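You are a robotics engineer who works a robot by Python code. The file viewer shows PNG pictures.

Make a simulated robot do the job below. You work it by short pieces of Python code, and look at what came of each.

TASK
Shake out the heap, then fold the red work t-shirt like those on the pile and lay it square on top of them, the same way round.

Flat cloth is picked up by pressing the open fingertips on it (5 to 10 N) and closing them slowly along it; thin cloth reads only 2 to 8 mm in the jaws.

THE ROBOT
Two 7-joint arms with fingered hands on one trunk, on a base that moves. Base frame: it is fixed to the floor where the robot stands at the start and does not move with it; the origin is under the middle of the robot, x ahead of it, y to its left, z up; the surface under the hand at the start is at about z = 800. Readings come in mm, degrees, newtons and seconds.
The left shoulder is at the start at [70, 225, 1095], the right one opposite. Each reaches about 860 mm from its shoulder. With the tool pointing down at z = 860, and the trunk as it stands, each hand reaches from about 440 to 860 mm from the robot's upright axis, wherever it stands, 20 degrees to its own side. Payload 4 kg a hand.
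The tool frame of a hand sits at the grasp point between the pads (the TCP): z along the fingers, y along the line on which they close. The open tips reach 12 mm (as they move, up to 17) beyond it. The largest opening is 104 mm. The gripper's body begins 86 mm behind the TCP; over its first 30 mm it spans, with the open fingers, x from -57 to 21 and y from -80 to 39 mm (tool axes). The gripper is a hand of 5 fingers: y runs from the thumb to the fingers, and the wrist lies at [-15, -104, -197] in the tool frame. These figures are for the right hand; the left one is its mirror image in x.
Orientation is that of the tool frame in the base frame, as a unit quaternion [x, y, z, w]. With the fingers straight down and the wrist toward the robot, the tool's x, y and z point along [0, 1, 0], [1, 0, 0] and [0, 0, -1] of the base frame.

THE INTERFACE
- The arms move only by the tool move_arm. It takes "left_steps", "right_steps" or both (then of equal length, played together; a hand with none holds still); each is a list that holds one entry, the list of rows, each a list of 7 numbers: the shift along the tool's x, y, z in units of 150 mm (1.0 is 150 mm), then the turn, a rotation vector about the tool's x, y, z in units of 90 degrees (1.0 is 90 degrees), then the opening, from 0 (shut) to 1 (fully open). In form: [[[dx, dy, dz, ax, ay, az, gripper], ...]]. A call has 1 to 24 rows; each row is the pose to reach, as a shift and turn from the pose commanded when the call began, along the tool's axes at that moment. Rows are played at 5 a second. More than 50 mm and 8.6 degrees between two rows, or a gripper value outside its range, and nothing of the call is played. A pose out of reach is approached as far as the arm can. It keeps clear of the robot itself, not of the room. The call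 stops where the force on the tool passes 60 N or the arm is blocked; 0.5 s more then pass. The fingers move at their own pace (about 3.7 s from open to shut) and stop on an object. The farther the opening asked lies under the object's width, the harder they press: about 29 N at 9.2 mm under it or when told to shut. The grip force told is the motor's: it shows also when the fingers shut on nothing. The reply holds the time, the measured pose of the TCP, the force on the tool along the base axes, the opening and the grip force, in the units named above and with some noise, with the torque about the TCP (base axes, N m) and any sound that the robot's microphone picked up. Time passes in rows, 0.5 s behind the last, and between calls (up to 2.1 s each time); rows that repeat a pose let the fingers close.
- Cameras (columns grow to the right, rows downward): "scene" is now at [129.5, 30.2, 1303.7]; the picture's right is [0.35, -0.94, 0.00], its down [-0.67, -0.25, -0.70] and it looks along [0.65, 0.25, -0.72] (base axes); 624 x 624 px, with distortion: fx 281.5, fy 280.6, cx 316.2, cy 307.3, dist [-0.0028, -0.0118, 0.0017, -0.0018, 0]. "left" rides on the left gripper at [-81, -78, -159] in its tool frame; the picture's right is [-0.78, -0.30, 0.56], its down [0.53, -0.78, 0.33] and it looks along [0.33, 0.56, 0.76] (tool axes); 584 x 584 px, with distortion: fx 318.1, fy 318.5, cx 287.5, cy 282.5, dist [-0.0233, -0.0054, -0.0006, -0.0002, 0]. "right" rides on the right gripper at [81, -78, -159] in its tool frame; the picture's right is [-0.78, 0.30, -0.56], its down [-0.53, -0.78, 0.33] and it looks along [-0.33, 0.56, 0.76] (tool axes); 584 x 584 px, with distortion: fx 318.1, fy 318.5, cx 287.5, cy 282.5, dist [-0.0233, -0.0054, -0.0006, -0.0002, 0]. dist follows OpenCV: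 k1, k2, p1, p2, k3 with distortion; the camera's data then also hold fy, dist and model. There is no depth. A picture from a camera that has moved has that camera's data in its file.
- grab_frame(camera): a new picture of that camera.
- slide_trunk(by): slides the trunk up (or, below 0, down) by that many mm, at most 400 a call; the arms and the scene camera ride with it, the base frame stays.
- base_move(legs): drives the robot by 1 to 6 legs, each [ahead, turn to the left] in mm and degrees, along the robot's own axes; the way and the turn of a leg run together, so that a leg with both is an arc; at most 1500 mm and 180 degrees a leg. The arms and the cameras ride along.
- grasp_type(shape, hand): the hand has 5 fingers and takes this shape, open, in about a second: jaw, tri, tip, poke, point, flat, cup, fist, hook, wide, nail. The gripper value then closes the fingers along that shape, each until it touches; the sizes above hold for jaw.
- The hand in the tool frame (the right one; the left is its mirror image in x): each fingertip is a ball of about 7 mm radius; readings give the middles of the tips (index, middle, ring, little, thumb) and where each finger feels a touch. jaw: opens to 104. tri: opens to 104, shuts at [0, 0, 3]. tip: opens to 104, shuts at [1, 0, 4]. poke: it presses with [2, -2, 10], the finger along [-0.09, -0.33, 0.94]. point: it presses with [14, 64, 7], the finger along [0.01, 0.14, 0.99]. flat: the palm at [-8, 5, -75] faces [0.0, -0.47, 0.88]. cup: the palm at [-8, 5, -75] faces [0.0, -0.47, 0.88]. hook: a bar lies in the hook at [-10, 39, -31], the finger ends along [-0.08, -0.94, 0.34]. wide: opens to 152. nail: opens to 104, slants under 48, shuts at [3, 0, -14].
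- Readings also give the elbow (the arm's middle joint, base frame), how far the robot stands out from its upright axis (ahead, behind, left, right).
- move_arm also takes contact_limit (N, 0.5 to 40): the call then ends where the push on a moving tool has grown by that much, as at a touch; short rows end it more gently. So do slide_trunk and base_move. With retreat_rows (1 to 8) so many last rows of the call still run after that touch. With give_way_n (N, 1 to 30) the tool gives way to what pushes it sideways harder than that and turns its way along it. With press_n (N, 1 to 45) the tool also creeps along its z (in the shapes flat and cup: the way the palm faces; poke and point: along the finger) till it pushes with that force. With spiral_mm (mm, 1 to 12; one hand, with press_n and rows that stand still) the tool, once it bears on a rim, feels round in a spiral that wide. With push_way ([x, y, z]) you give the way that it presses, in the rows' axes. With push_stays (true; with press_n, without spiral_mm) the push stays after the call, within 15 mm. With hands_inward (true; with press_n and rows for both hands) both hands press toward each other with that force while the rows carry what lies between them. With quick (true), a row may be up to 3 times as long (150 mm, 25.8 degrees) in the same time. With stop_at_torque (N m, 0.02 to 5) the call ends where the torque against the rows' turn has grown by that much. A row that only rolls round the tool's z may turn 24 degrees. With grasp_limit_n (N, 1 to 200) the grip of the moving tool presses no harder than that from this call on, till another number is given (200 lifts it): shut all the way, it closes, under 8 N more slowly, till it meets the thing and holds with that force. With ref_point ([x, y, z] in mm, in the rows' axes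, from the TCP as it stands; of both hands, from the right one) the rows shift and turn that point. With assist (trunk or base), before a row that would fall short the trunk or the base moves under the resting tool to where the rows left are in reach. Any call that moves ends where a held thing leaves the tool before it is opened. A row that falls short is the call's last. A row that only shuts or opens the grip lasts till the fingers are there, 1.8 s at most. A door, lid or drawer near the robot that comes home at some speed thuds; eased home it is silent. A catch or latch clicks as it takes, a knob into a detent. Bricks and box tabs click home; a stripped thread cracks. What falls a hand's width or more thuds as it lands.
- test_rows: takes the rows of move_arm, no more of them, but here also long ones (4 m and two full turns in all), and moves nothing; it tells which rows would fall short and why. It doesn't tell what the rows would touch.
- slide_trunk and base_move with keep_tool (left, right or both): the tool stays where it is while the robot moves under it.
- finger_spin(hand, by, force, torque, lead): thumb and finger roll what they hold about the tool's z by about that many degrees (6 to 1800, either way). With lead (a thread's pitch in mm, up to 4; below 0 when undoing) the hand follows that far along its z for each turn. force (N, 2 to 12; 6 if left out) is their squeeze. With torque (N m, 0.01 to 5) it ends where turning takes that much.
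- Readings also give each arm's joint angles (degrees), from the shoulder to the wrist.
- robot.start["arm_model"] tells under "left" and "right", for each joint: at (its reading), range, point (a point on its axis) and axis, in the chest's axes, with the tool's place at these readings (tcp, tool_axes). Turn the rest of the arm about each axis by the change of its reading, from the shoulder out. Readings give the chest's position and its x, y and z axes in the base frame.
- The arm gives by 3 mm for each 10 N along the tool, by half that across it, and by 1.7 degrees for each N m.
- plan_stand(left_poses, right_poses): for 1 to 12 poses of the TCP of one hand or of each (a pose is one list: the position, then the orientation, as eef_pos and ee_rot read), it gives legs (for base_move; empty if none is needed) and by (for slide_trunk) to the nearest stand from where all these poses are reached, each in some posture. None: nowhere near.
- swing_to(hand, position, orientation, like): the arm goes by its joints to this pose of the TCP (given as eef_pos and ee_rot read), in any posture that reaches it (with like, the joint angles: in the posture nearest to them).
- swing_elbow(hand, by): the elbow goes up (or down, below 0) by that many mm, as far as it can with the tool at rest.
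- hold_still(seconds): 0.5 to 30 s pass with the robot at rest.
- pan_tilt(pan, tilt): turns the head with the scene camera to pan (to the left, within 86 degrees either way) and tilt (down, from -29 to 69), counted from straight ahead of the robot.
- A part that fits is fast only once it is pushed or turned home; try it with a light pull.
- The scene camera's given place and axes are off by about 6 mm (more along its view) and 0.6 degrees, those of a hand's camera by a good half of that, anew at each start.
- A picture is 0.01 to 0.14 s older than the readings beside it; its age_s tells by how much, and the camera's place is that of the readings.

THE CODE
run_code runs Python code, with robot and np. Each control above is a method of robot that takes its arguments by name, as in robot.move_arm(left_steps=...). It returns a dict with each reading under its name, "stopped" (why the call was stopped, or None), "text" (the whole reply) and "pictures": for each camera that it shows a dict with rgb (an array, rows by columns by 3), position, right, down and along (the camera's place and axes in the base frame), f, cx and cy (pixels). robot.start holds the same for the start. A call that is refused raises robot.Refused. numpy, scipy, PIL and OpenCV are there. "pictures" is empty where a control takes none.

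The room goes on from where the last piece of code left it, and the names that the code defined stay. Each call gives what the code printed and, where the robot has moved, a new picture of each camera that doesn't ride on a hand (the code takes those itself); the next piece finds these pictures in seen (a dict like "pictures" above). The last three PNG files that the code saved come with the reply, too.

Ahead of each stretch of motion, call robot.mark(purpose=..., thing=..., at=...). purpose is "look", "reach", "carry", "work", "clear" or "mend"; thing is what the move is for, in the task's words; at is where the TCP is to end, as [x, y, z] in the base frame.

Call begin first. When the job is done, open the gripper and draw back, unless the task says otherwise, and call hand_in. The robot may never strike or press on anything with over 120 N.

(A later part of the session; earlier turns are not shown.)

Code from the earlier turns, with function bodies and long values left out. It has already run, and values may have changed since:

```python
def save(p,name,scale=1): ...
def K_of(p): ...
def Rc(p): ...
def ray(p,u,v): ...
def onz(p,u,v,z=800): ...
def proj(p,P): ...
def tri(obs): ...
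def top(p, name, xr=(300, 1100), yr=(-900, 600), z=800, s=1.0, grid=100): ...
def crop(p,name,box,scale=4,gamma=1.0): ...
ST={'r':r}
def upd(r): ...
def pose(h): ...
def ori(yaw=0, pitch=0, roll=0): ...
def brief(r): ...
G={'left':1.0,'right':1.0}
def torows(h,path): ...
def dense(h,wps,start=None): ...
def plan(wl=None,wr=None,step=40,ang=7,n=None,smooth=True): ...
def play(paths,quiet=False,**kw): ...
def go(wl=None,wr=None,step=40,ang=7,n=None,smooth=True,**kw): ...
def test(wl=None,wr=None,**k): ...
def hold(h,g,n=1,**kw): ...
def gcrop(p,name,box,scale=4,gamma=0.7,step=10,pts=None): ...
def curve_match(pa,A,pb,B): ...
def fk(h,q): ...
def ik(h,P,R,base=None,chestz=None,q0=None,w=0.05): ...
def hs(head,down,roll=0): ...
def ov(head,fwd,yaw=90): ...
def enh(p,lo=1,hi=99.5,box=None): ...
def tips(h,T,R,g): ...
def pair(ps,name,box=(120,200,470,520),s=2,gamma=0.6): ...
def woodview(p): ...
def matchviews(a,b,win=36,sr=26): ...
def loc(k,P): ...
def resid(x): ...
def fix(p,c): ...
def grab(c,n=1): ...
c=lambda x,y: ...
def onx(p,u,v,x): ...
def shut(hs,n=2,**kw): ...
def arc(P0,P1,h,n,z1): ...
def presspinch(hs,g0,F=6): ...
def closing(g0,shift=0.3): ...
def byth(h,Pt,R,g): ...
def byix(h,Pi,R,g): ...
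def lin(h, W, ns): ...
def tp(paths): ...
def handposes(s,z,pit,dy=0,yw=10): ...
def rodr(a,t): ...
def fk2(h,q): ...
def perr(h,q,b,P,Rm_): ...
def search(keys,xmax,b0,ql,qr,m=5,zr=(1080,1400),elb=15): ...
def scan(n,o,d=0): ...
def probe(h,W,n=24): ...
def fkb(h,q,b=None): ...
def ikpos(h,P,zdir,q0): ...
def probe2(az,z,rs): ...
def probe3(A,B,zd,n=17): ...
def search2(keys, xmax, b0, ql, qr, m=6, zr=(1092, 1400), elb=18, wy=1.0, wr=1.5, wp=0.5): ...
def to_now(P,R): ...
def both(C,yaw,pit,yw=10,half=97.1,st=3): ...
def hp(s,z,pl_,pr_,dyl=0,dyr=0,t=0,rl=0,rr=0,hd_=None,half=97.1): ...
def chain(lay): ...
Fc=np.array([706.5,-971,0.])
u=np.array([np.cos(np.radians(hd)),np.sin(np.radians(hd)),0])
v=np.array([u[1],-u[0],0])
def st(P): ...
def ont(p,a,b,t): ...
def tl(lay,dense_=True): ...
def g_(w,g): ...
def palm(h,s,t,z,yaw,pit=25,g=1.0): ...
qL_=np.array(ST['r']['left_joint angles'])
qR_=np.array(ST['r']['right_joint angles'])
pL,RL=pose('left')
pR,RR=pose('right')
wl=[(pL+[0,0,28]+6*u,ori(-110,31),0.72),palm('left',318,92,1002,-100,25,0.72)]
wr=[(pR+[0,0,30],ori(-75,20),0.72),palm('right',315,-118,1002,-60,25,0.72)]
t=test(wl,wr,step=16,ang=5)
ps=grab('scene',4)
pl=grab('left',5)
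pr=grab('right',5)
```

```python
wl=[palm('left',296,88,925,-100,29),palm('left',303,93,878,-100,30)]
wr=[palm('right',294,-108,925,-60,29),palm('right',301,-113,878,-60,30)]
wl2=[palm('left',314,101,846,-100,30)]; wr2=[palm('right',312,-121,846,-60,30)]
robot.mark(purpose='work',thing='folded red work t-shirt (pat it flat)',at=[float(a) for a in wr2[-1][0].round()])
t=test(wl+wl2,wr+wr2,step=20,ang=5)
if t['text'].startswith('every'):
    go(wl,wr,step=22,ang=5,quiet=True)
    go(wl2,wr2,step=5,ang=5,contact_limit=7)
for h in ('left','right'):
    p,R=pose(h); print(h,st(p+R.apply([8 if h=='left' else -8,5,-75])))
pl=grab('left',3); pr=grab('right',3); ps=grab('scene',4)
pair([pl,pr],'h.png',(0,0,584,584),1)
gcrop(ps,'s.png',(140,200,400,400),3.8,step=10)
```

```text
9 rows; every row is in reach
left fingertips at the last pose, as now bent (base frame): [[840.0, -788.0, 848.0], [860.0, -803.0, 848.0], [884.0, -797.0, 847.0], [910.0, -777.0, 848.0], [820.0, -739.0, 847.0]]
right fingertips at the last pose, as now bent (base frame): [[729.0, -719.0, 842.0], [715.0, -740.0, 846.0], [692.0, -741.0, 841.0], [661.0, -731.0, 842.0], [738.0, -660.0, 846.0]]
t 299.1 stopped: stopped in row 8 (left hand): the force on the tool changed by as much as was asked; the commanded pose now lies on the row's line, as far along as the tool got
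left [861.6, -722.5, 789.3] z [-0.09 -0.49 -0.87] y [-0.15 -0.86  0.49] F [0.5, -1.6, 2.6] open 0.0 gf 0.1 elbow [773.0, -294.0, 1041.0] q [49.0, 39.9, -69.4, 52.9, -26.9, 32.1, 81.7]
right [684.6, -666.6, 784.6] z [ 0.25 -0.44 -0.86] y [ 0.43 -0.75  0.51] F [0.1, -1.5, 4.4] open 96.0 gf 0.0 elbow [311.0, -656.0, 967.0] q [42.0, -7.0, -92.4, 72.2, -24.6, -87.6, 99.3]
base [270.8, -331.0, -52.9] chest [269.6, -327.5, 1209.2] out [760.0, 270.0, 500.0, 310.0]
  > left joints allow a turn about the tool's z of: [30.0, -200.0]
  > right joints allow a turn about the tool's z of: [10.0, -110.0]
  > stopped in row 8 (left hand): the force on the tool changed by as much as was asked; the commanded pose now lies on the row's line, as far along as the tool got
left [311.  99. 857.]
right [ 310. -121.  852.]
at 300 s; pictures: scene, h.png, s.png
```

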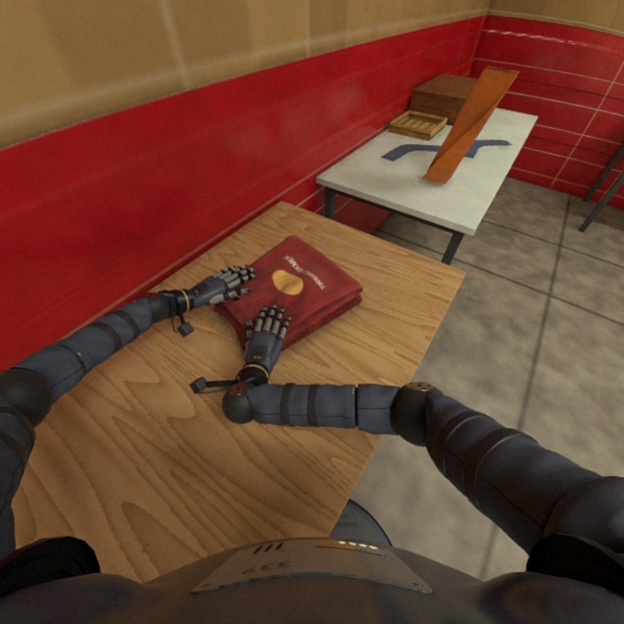

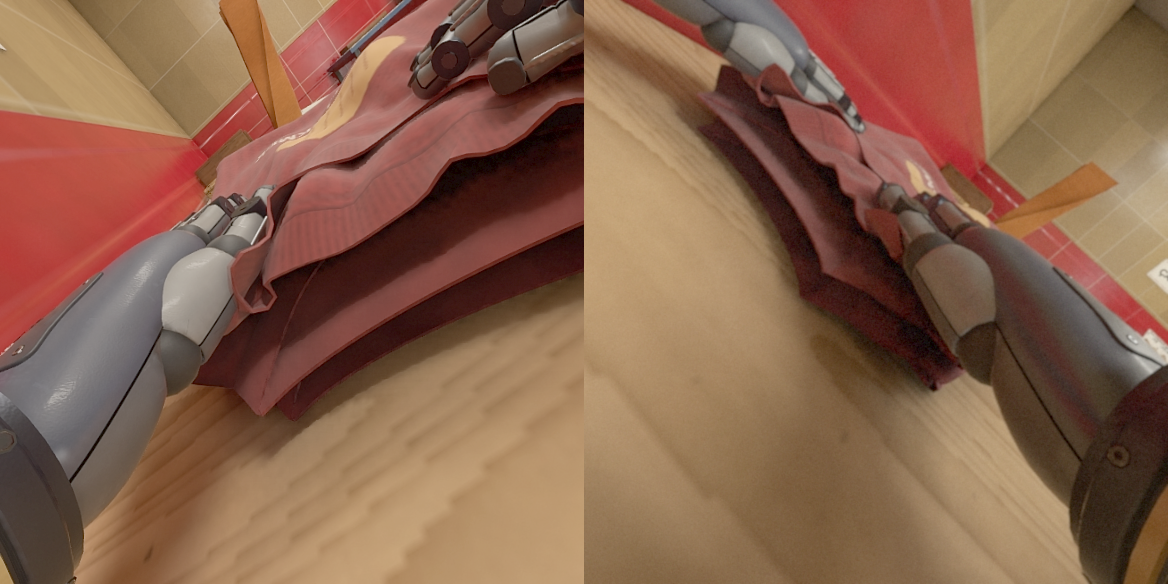

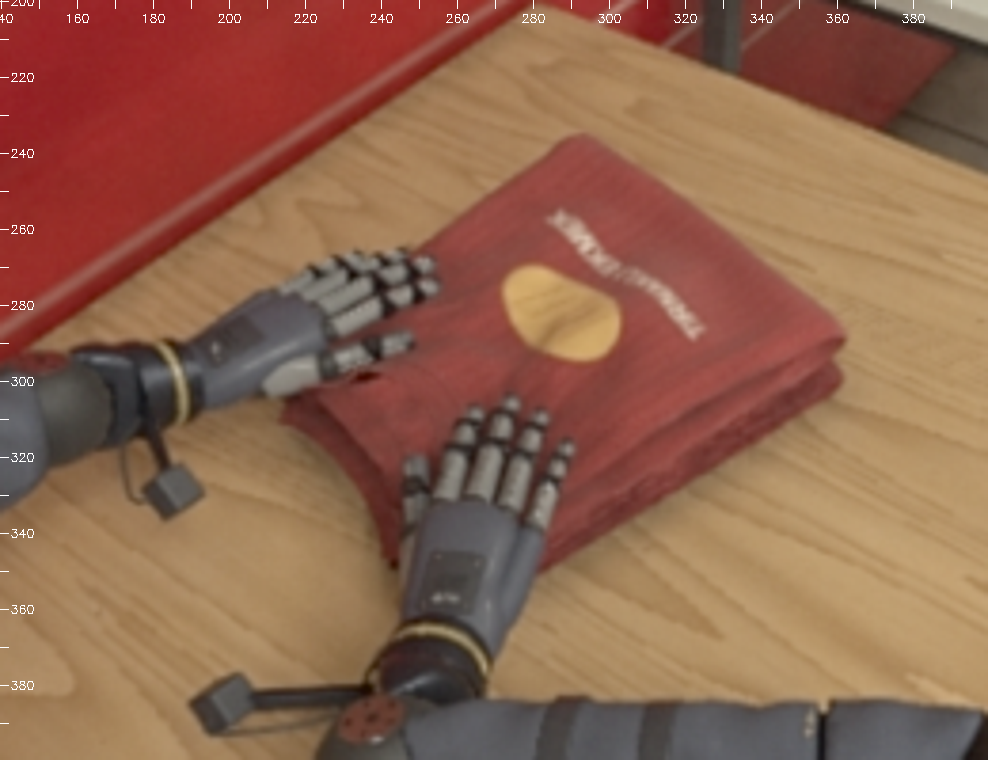

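```python
wl=[palm('left',314,100,885,-100,29),palm('left',290,96,925,-98,27),palm('left',225,88,940,-92,25)]
wr=[palm('right',313,-121,882,-60,29),palm('right',290,-121,925,-61,27),palm('right',230,-120,940,-63,25)]
robot.mark(purpose='work',thing='folded red work t-shirt (pat it flat)',at=[float(a) for a in palm('left',135,80,860,-85)[0].round()])
t=test(wl,wr,step=20,ang=5)
if t['text'].startswith('every'): go(wl,wr,step=20,ang=5)
pl=grab('left',4); pr=grab('right',4); ps=grab('scene',4)
pair([pl,pr],'h.png',(0,0,584,584),1)
gcrop(ps,'s.png',(140,200,400,400),3.8,step=10)
```

```text
8 rows; every row is in reach
left fingertips at the last pose, as now bent (base frame): [[821.0, -876.0, 932.0], [843.0, -887.0, 931.0], [866.0, -879.0, 932.0], [889.0, -854.0, 933.0], [793.0, -828.0, 934.0]]
right fingertips at the last pose, as now bent (base frame): [[709.0, -803.0, 931.0], [694.0, -824.0, 930.0], [669.0, -825.0, 931.0], [639.0, -813.0, 936.0], [714.0, -751.0, 935.0]]
t 302.5 stopped: None
left [835.3, -799.8, 866.6] z [-0.01 -0.43 -0.9 ] y [-0.03 -0.9   0.43] F [0.9, -1.4, -0.6] open 0.0 gf 0.0 elbow [797.0, -342.0, 1123.0] q [72.1, 38.1, -98.0, 65.3, -34.8, 9.3, 115.2]
right [663.6, -740.0, 868.9] z [ 0.19 -0.37 -0.91] y [ 0.42 -0.81  0.42] F [-0.3, -0.4, 1.1] open 96.0 gf 0.1 elbow [287.0, -719.0, 997.0] q [49.4, 2.9, -81.0, 88.3, -12.6, -92.2, 86.9]
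base [270.8, -331.0, -52.9] chest [270.7, -327.9, 1209.7] out [810.0, 270.0, 480.0, 310.0]
  > left joints allow a turn about the tool's z of: [50.0, -160.0]
  > right joints allow a turn about the tool's z of: [40.0, -100.0]
at 303 s; pictures: scene, h.png, s.png
```

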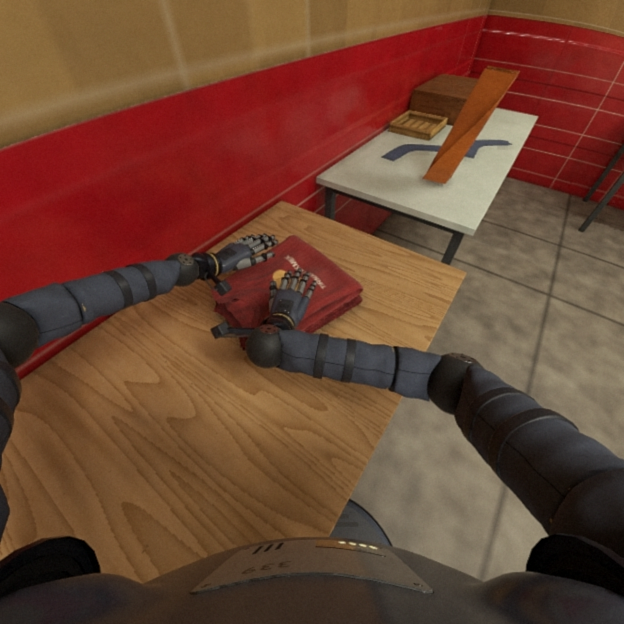

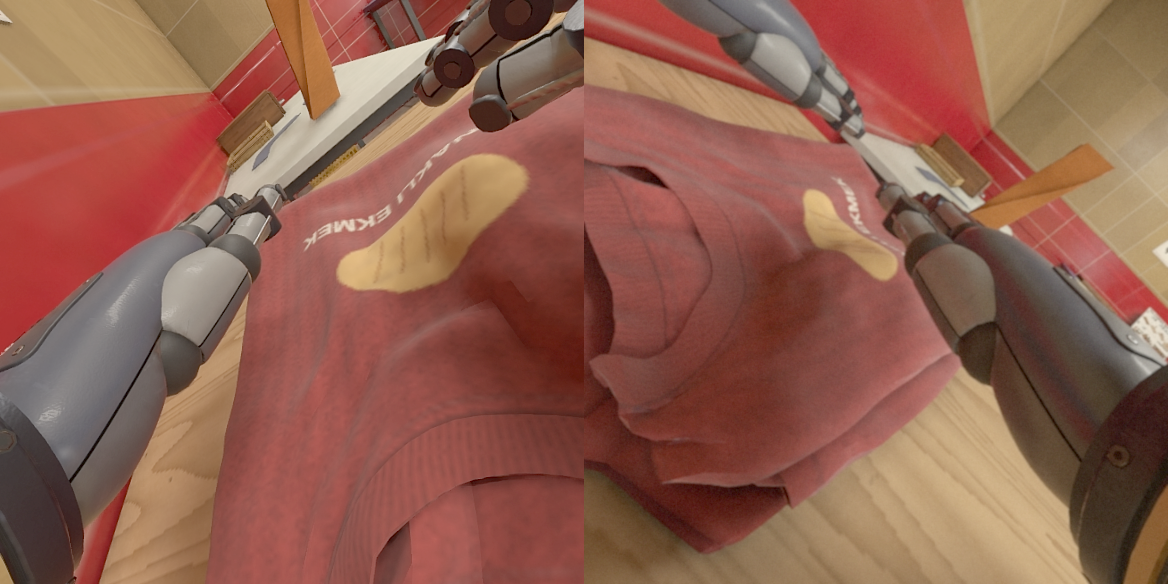

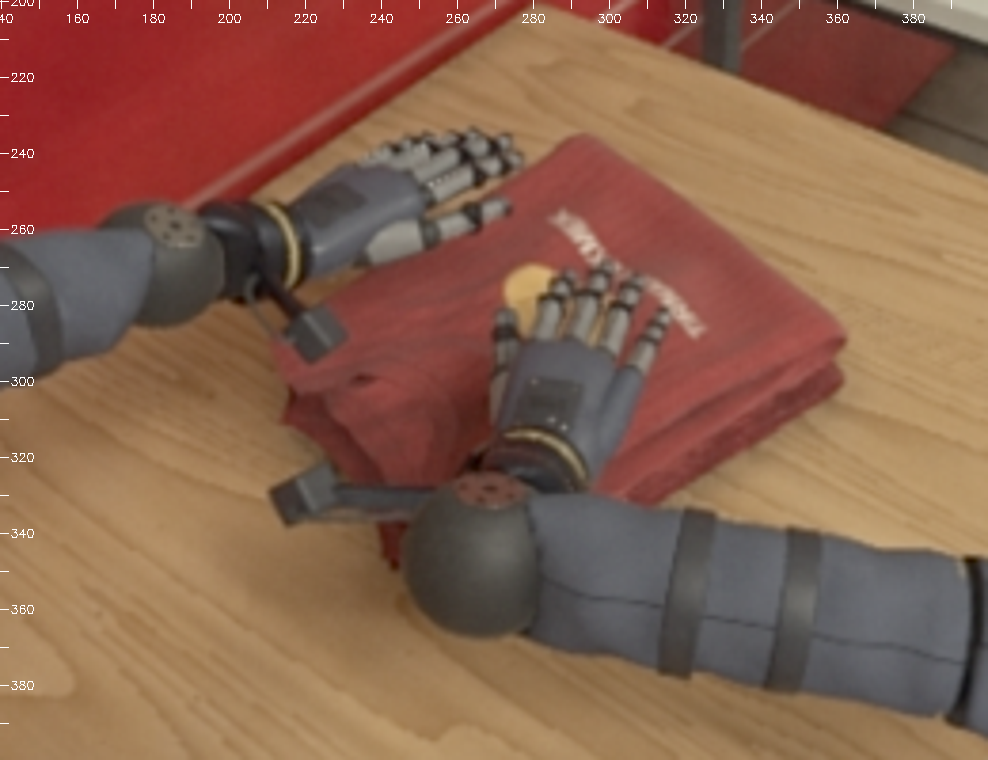

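```python
wl=[palm('left',165,82,935,-87,23),palm('left',136,80,900,-86,23)]
wr=[palm('right',165,-126,930,-73,23),palm('right',134,-130,896,-78,23)]
wl2=[palm('left',124,80,860,-86,23)]; wr2=[palm('right',126,-130,860,-78,23)]
t=test(wl+wl2,wr+wr2,step=20,ang=5)
if t['text'].startswith('every'):
    go(wl,wr,step=22,ang=5,quiet=True)
    go(wl2,wr2,step=5,ang=5,contact_limit=7)
for h in ('left','right'):
    p,R=pose(h); print(h,st(p+R.apply([8 if h=='left' else -8,5,-75])))
pl=grab('left',3); pr=grab('right',3); ps=grab('scene',4)
pair([pl,pr],'h.png',(0,0,584,584),1)
gcrop(ps,'s.png',(140,200,400,400),3.8,step=10)
```

```text
8 rows; every row is in reach
left fingertips at the last pose, as now bent (base frame): [[800.0, -973.0, 850.0], [823.0, -982.0, 849.0], [845.0, -972.0, 850.0], [865.0, -946.0, 852.0], [768.0, -929.0, 855.0]]
right fingertips at the last pose, as now bent (base frame): [[649.0, -916.0, 849.0], [629.0, -931.0, 849.0], [605.0, -926.0, 849.0], [579.0, -906.0, 849.0], [668.0, -866.0, 855.0]]
t 307.1 stopped: None
left [807.6, -894.1, 793.3] z [ 0.03 -0.4  -0.91] y [ 0.06 -0.91  0.4 ] F [0.2, 1.8, 5.3] open 0.0 gf 0.0 elbow [698.0, -462.0, 1063.0] q [63.6, 9.8, -88.4, 25.5, -31.0, 14.5, 104.6]
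right [622.6, -839.7, 793.4] z [ 0.08 -0.39 -0.91] y [ 0.19 -0.9   0.4 ] F [0.7, 0.3, 8.1] open 96.0 gf 0.1 elbow [270.0, -720.0, 985.0] q [46.5, 5.3, -77.9, 71.7, -14.1, -85.9, 96.4]
base [270.8, -330.9, -52.9] chest [269.5, -326.3, 1209.2] out [870.0, 270.0, 320.0, 310.0]
  > left joints allow a turn about the tool's z of: [0.0, -10.0]
  > right joints allow a turn about the tool's z of: [50.0, -100.0]
left [125.  80. 864.]
right [ 128. -130.  864.]
at 308 s; pictures: scene, h.png, s.png
```

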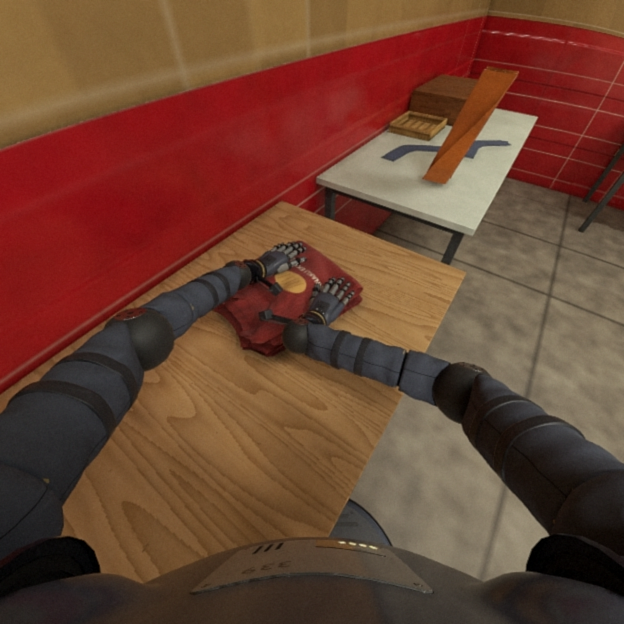

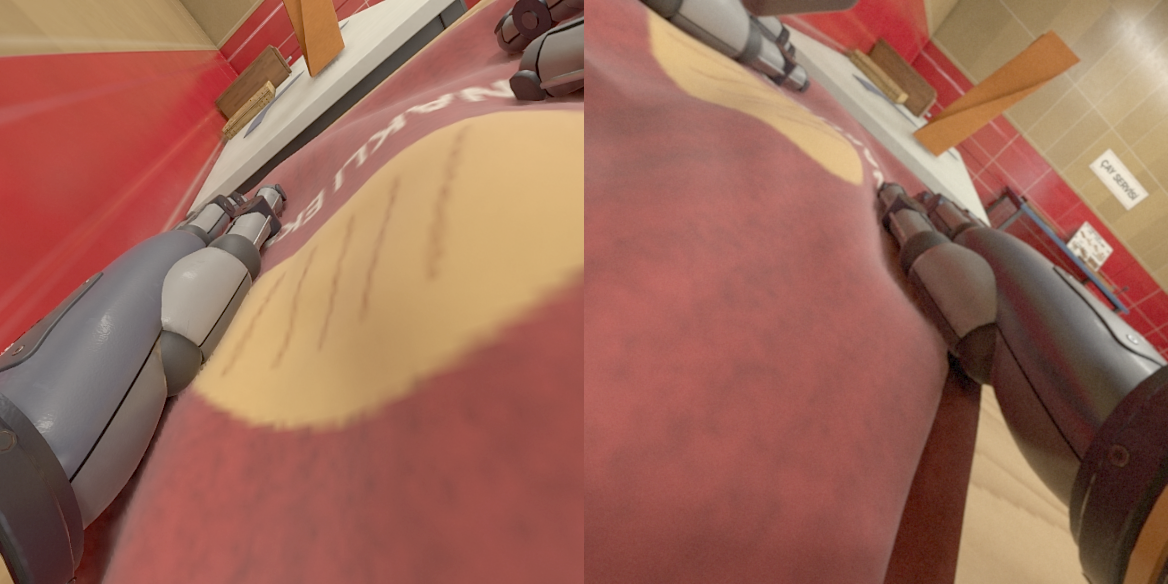

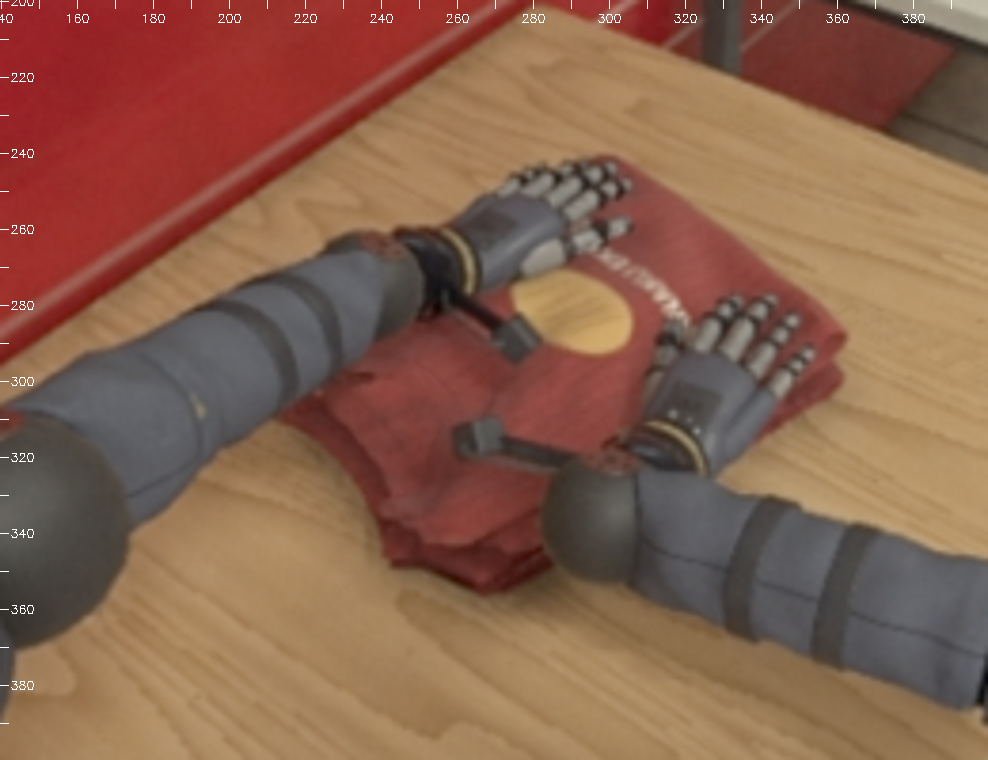

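```python
wl=[palm('left',135,76,905,-86,23),palm('left',220,70,975,-86,20),palm('left',470,50,1040,-86,10)]
wr=[palm('right',128,-134,905,-77,23),palm('right',130,-195,975,-65,20),palm('right',130,-335,1040,-38,10)]
robot.mark(purpose='clear',thing='folded red work t-shirt on the pile',at=[float(a) for a in wr[-1][0].round()])
t=test(wl,wr,step=30,ang=6)
if t['text'].startswith('every'): go(wl,wr,step=30,ang=6)
pl=grab('left',5); pr=grab('right',5); ps=grab('scene',6)
pair([pl,pr],'h.png',(0,0,584,584),1)
gcrop(ps,'s.png',(190,215,390,375),5,step=10,gamma=0.75)
top(ps,'t.png',(500,1000),(-1080,-550),z=855,s=1.8,grid=50)
```

```text
15 rows; every row is in reach
left fingertips at the last pose, as now bent (base frame): [[850.0, -628.0, 1006.0], [874.0, -638.0, 1003.0], [894.0, -627.0, 1005.0], [915.0, -602.0, 1014.0], [818.0, -588.0, 1021.0]]
right fingertips at the last pose, as now bent (base frame): [[501.0, -815.0, 1003.0], [495.0, -840.0, 1000.0], [475.0, -850.0, 1001.0], [442.0, -853.0, 1007.0], [485.0, -767.0, 1019.0]]
t 313.2 stopped: None
left [855.0, -535.9, 966.4] z [ 0.01 -0.17 -0.99] y [ 0.07 -0.98  0.17] F [-0.2, -1.4, -0.4] open 0.0 gf 0.2 elbow [706.0, -200.0, 962.0] q [15.5, 36.6, 12.8, 109.4, -118.6, 86.4, 156.5]
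right [421.6, -767.9, 962.8] z [ 0.13 -0.1  -0.99] y [ 0.78 -0.61  0.16] F [0.9, -0.1, 0.6] open 0.0 gf 0.0 elbow [18.0, -804.0, 1086.0] q [49.5, 55.6, -62.8, 139.8, 29.6, -78.3, 61.9]
base [270.8, -331.0, -52.9] chest [270.3, -327.8, 1209.7] out [620.0, 270.0, 490.0, 560.0]
  > left joints allow a turn about the tool's z of: [350.0, -30.0]
  > right joints allow a turn about the tool's z of: [40.0, -240.0]
at 313 s; pictures: scene, h.png, s.png, t.png
```

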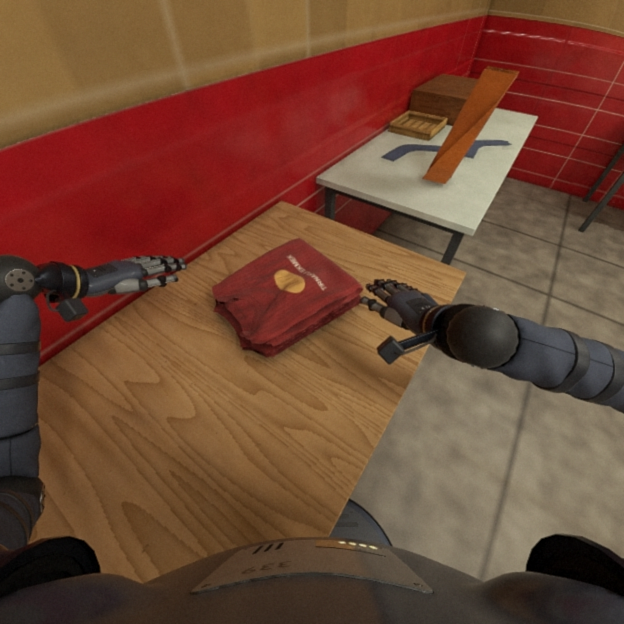

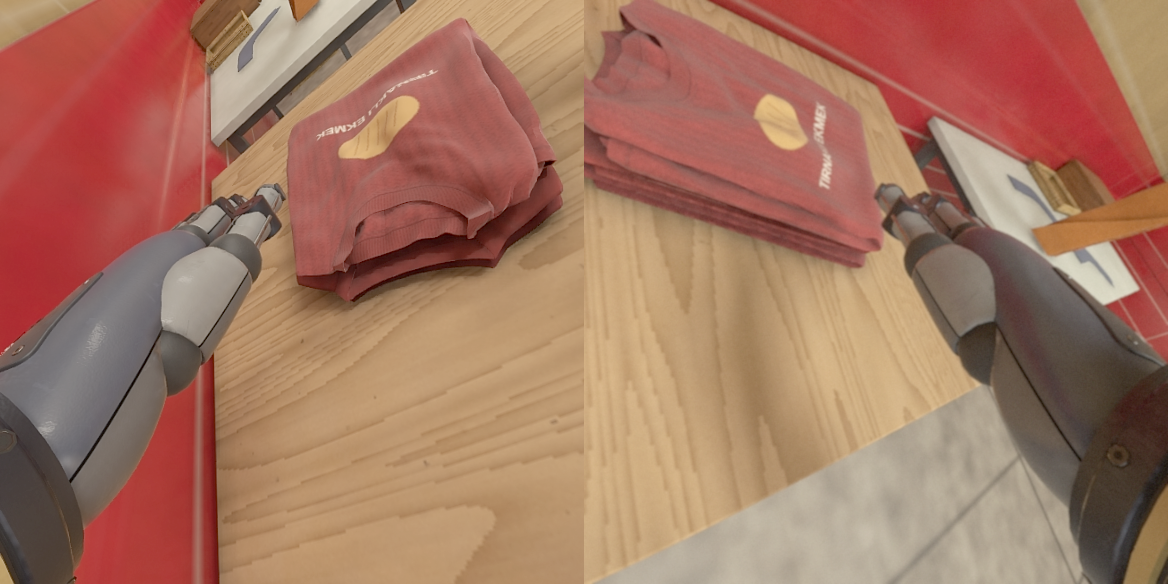

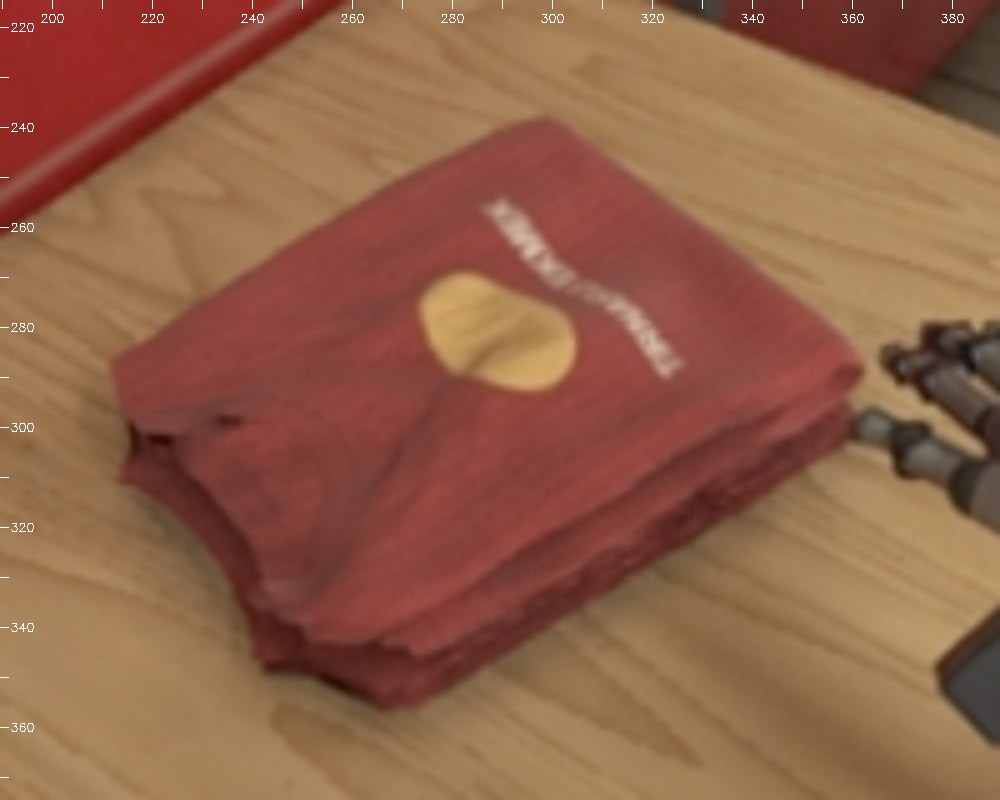

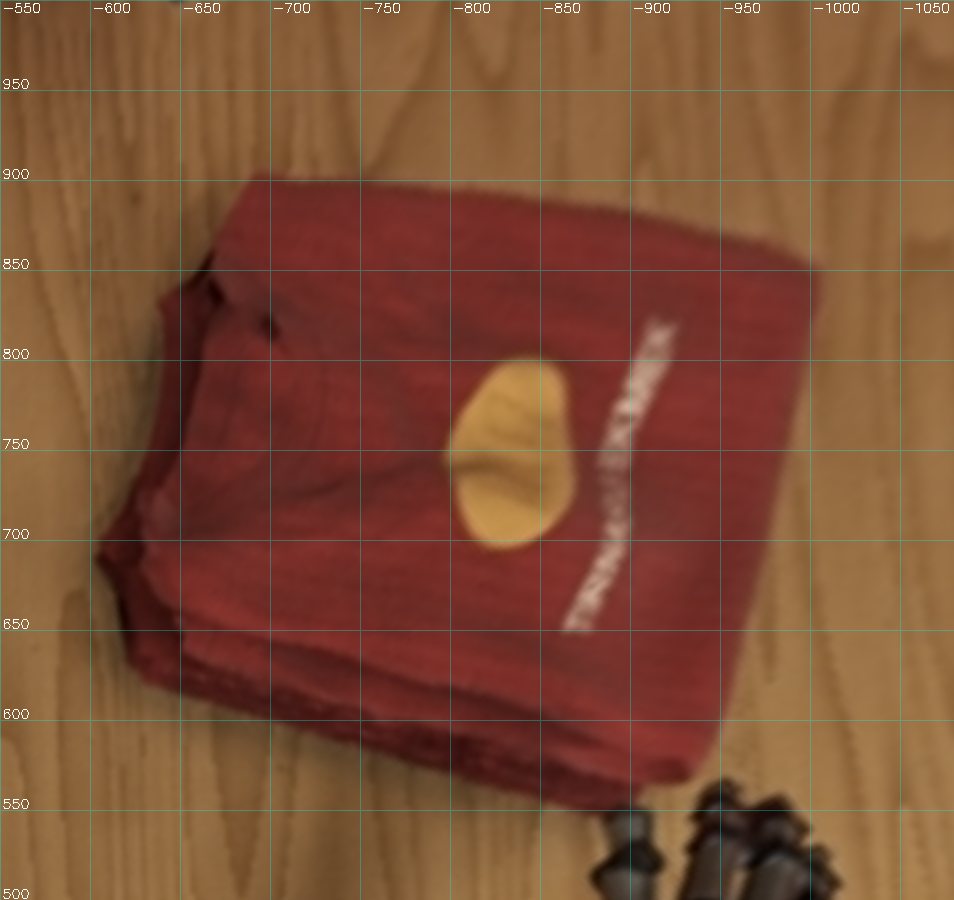

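```python
gcrop(pl,'a.png',(270,0,584,320),3.1,step=20,gamma=0.8)
gcrop(pr,'b.png',(0,0,320,290),3.1,step=20,gamma=0.8)
for n,a in dict(farfold=[(pl,291,131),(ps,298.5,238),(pr,275,113)],nearfold=[(pl,463,19),(ps,361,287),(pr,296,240)],farsh=[(pl,298,275),(ps,212,287),(pr,52,1)],
  nearhem=[(pl,555,161),(ps,272,345.5)],neckR=[(pl,470,238),(ps,239,333)],neckL=[(pl,346,272),(ps,223,301)],
  pileshR=[(pl,562,205),(ps,267,355)],pileneckL=[(pl,350,300),(ps,213.5,310.5)],pileneckR=[(pl,495,264),(ps,242.5,347.5)],K=[(pl,318,140),(ps,288,256),(pr,238,105)],T=[(pl,435,73),(ps,324,288),(pr,241,186)]).items():
    X,e=tri(a); print(n,st(X),e)
print(ST['r']['left_opening'],ST['r']['right_opening'],ST['r']['left_fingertips'],ST['r']['right_fingertips'])
```

```text
farfold [  1. 144. 859.] [array([0.6, 0.2]), array([ 0.4, -0.7]), array([-1.1, -0.2])]
nearfold [   7. -139.  860.] [array([1.1, 0.1]), array([-0.5, -0.8]), array([0.1, 1. ])]
farsh [320. 117. 859.] [array([2. , 1.9]), array([-0.1,  1.2]), array([ 4.6, -3. ])]
nearhem [ 295. -135.  853.] [array([0.9, 0.5]), array([ 0.1, -0.3])]
neckR [339. -57. 852.] [array([-1.8, -1.3]), array([-0.2,  0.8])]
neckL [317.  71. 838.] [array([-2.5, -1.5]), array([0. , 1.2])]
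pileshR [ 313. -131.  819.] [array([-1.4, -0.9]), array([-0.2,  0.5])]
pileneckL [349.  73. 826.] [array([-0.5, -0.3]), array([-0. ,  0.2])]
pileneckR [346. -69. 809.] [array([-0.9, -0.7]), array([-0.1,  0.4])]
K [ 84.  87. 865.] [array([-0.5, -0.6]), array([ 0.4, -0.6]), array([-2.1,  0.6])]
T [ 89. -82. 862.] [array([-1.3, -0.8]), array([0.3, 0.2]), array([-1.4,  0.3])]
0.0 0.0 [[-11.6, 96.2, -24.2], [10.4, 106.3, -20.1], [32.5, 97.5, -23.5], [55.9, 76.0, -35.9], [-39.8, 56.5, -47.4]] [[11.2, 96.6, -24.9], [-9.5, 105.4, -20.6], [-32.6, 98.0, -23.4], [-54.1, 75.0, -35.0], [39.5, 56.1, -45.2]]
at 313 s; pictures: a.png, b.png
```

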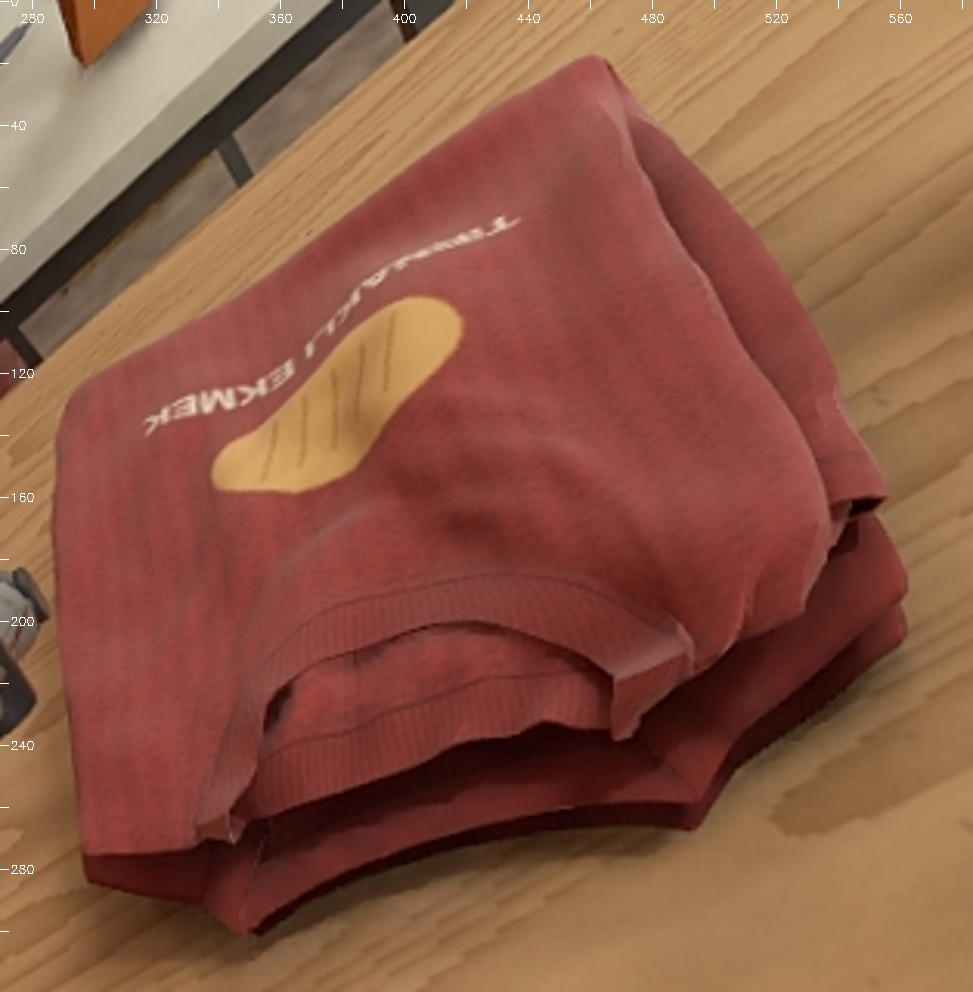

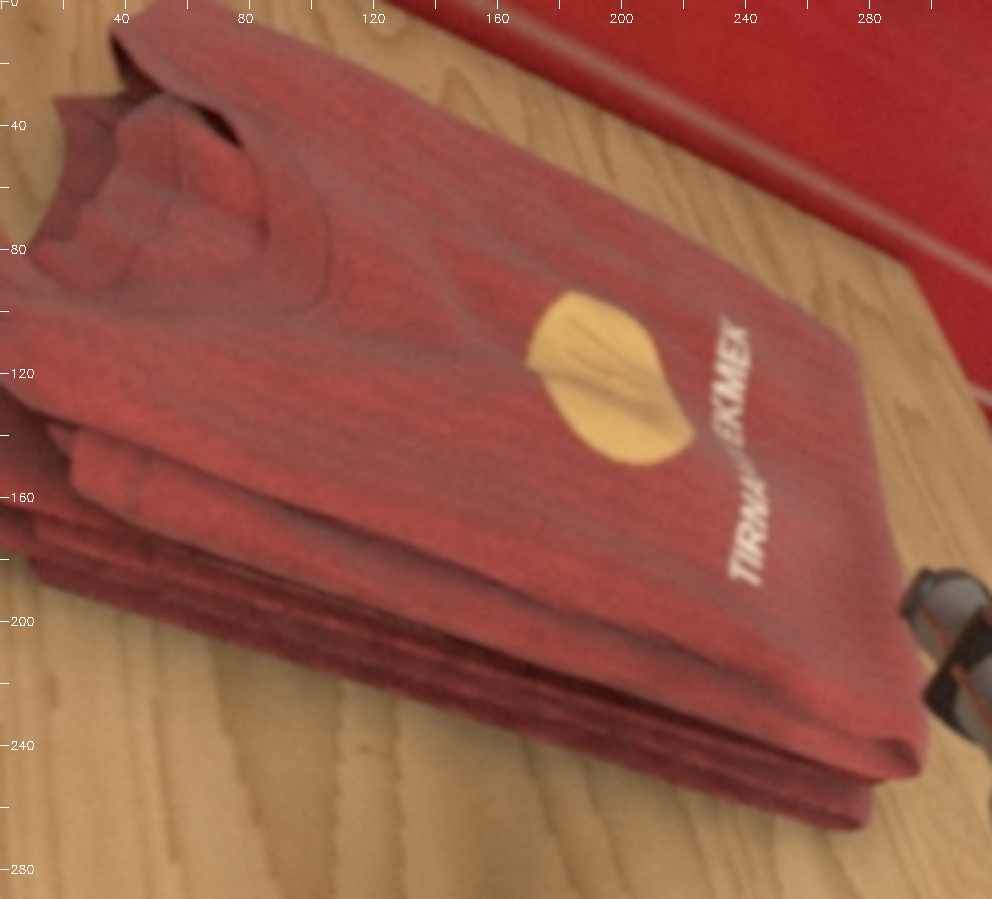

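```python
robot.mark(purpose='clear',thing='folded red work t-shirt on the pile',at=[float(a) for a in pose('right')[0].round()])
upd(robot.grasp_type(shape='jaw',hand='left')); r=upd(robot.grasp_type(shape='jaw',hand='right')); brief(r)
ps2=grab('scene',5)
gcrop(ps2,'s.png',(150,200,420,400),3.6,step=10,gamma=0.75)
d=np.abs(ps2['rgb'].astype(float)-ps['rgb'].astype(float))[240:355,215:345].mean(); print('mean change over the pile',d)
```

```text
t 315.0 stopped: None
left [855.3, -536.7, 966.2] z [ 0.01 -0.17 -0.99] y [ 0.07 -0.98  0.17] F [0.6, -1.1, 0.0] open 103.5 gf 0.1 elbow [706.0, -200.0, 962.0] q [15.7, 36.6, 12.6, 109.3, -118.6, 86.5, 156.6]
right [422.1, -768.4, 962.5] z [ 0.13 -0.1  -0.99] y [ 0.78 -0.61  0.16] F [0.3, 0.3, 0.5] open 97.4 gf 0.1 elbow [19.1, -804.0, 1086.0] q [49.5, 55.5, -62.8, 139.7, 29.6, -78.3, 61.9]
base [270.8, -331.0, -52.9] chest [270.4, -328.1, 1209.7] out [600.0, 270.0, 490.0, 560.0]
mean change over the pile 1.4393979933110368
at 315 s; pictures: scene, s.png
```

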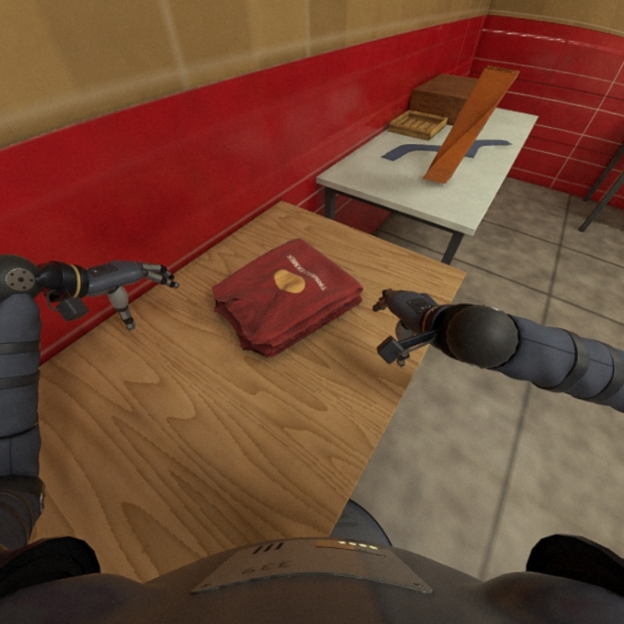

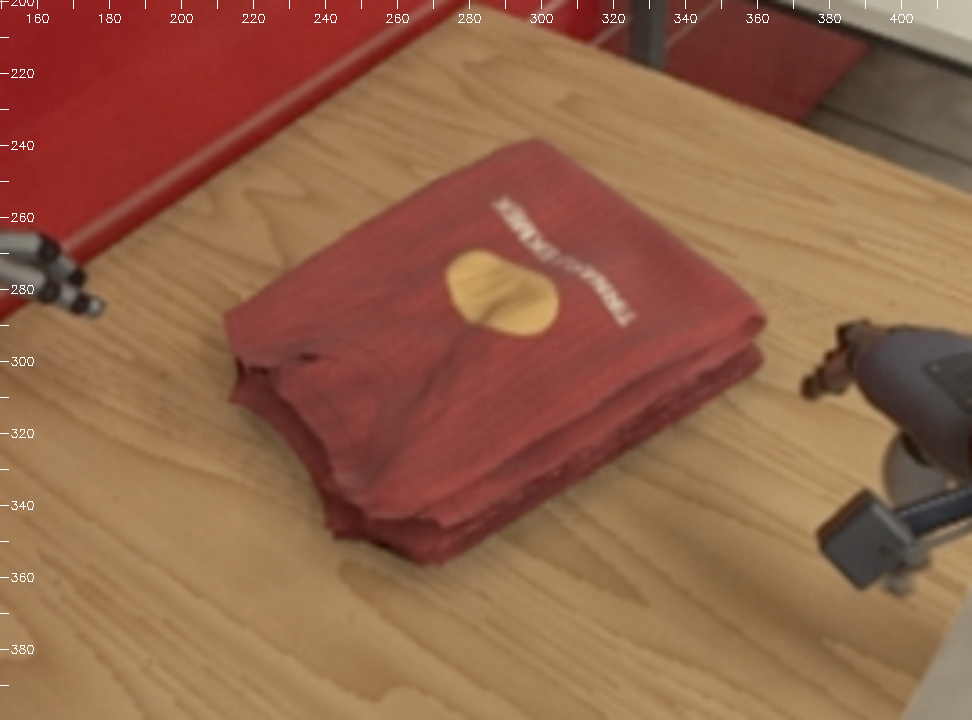

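Request:
hand_in()

```text
Handed in.
```

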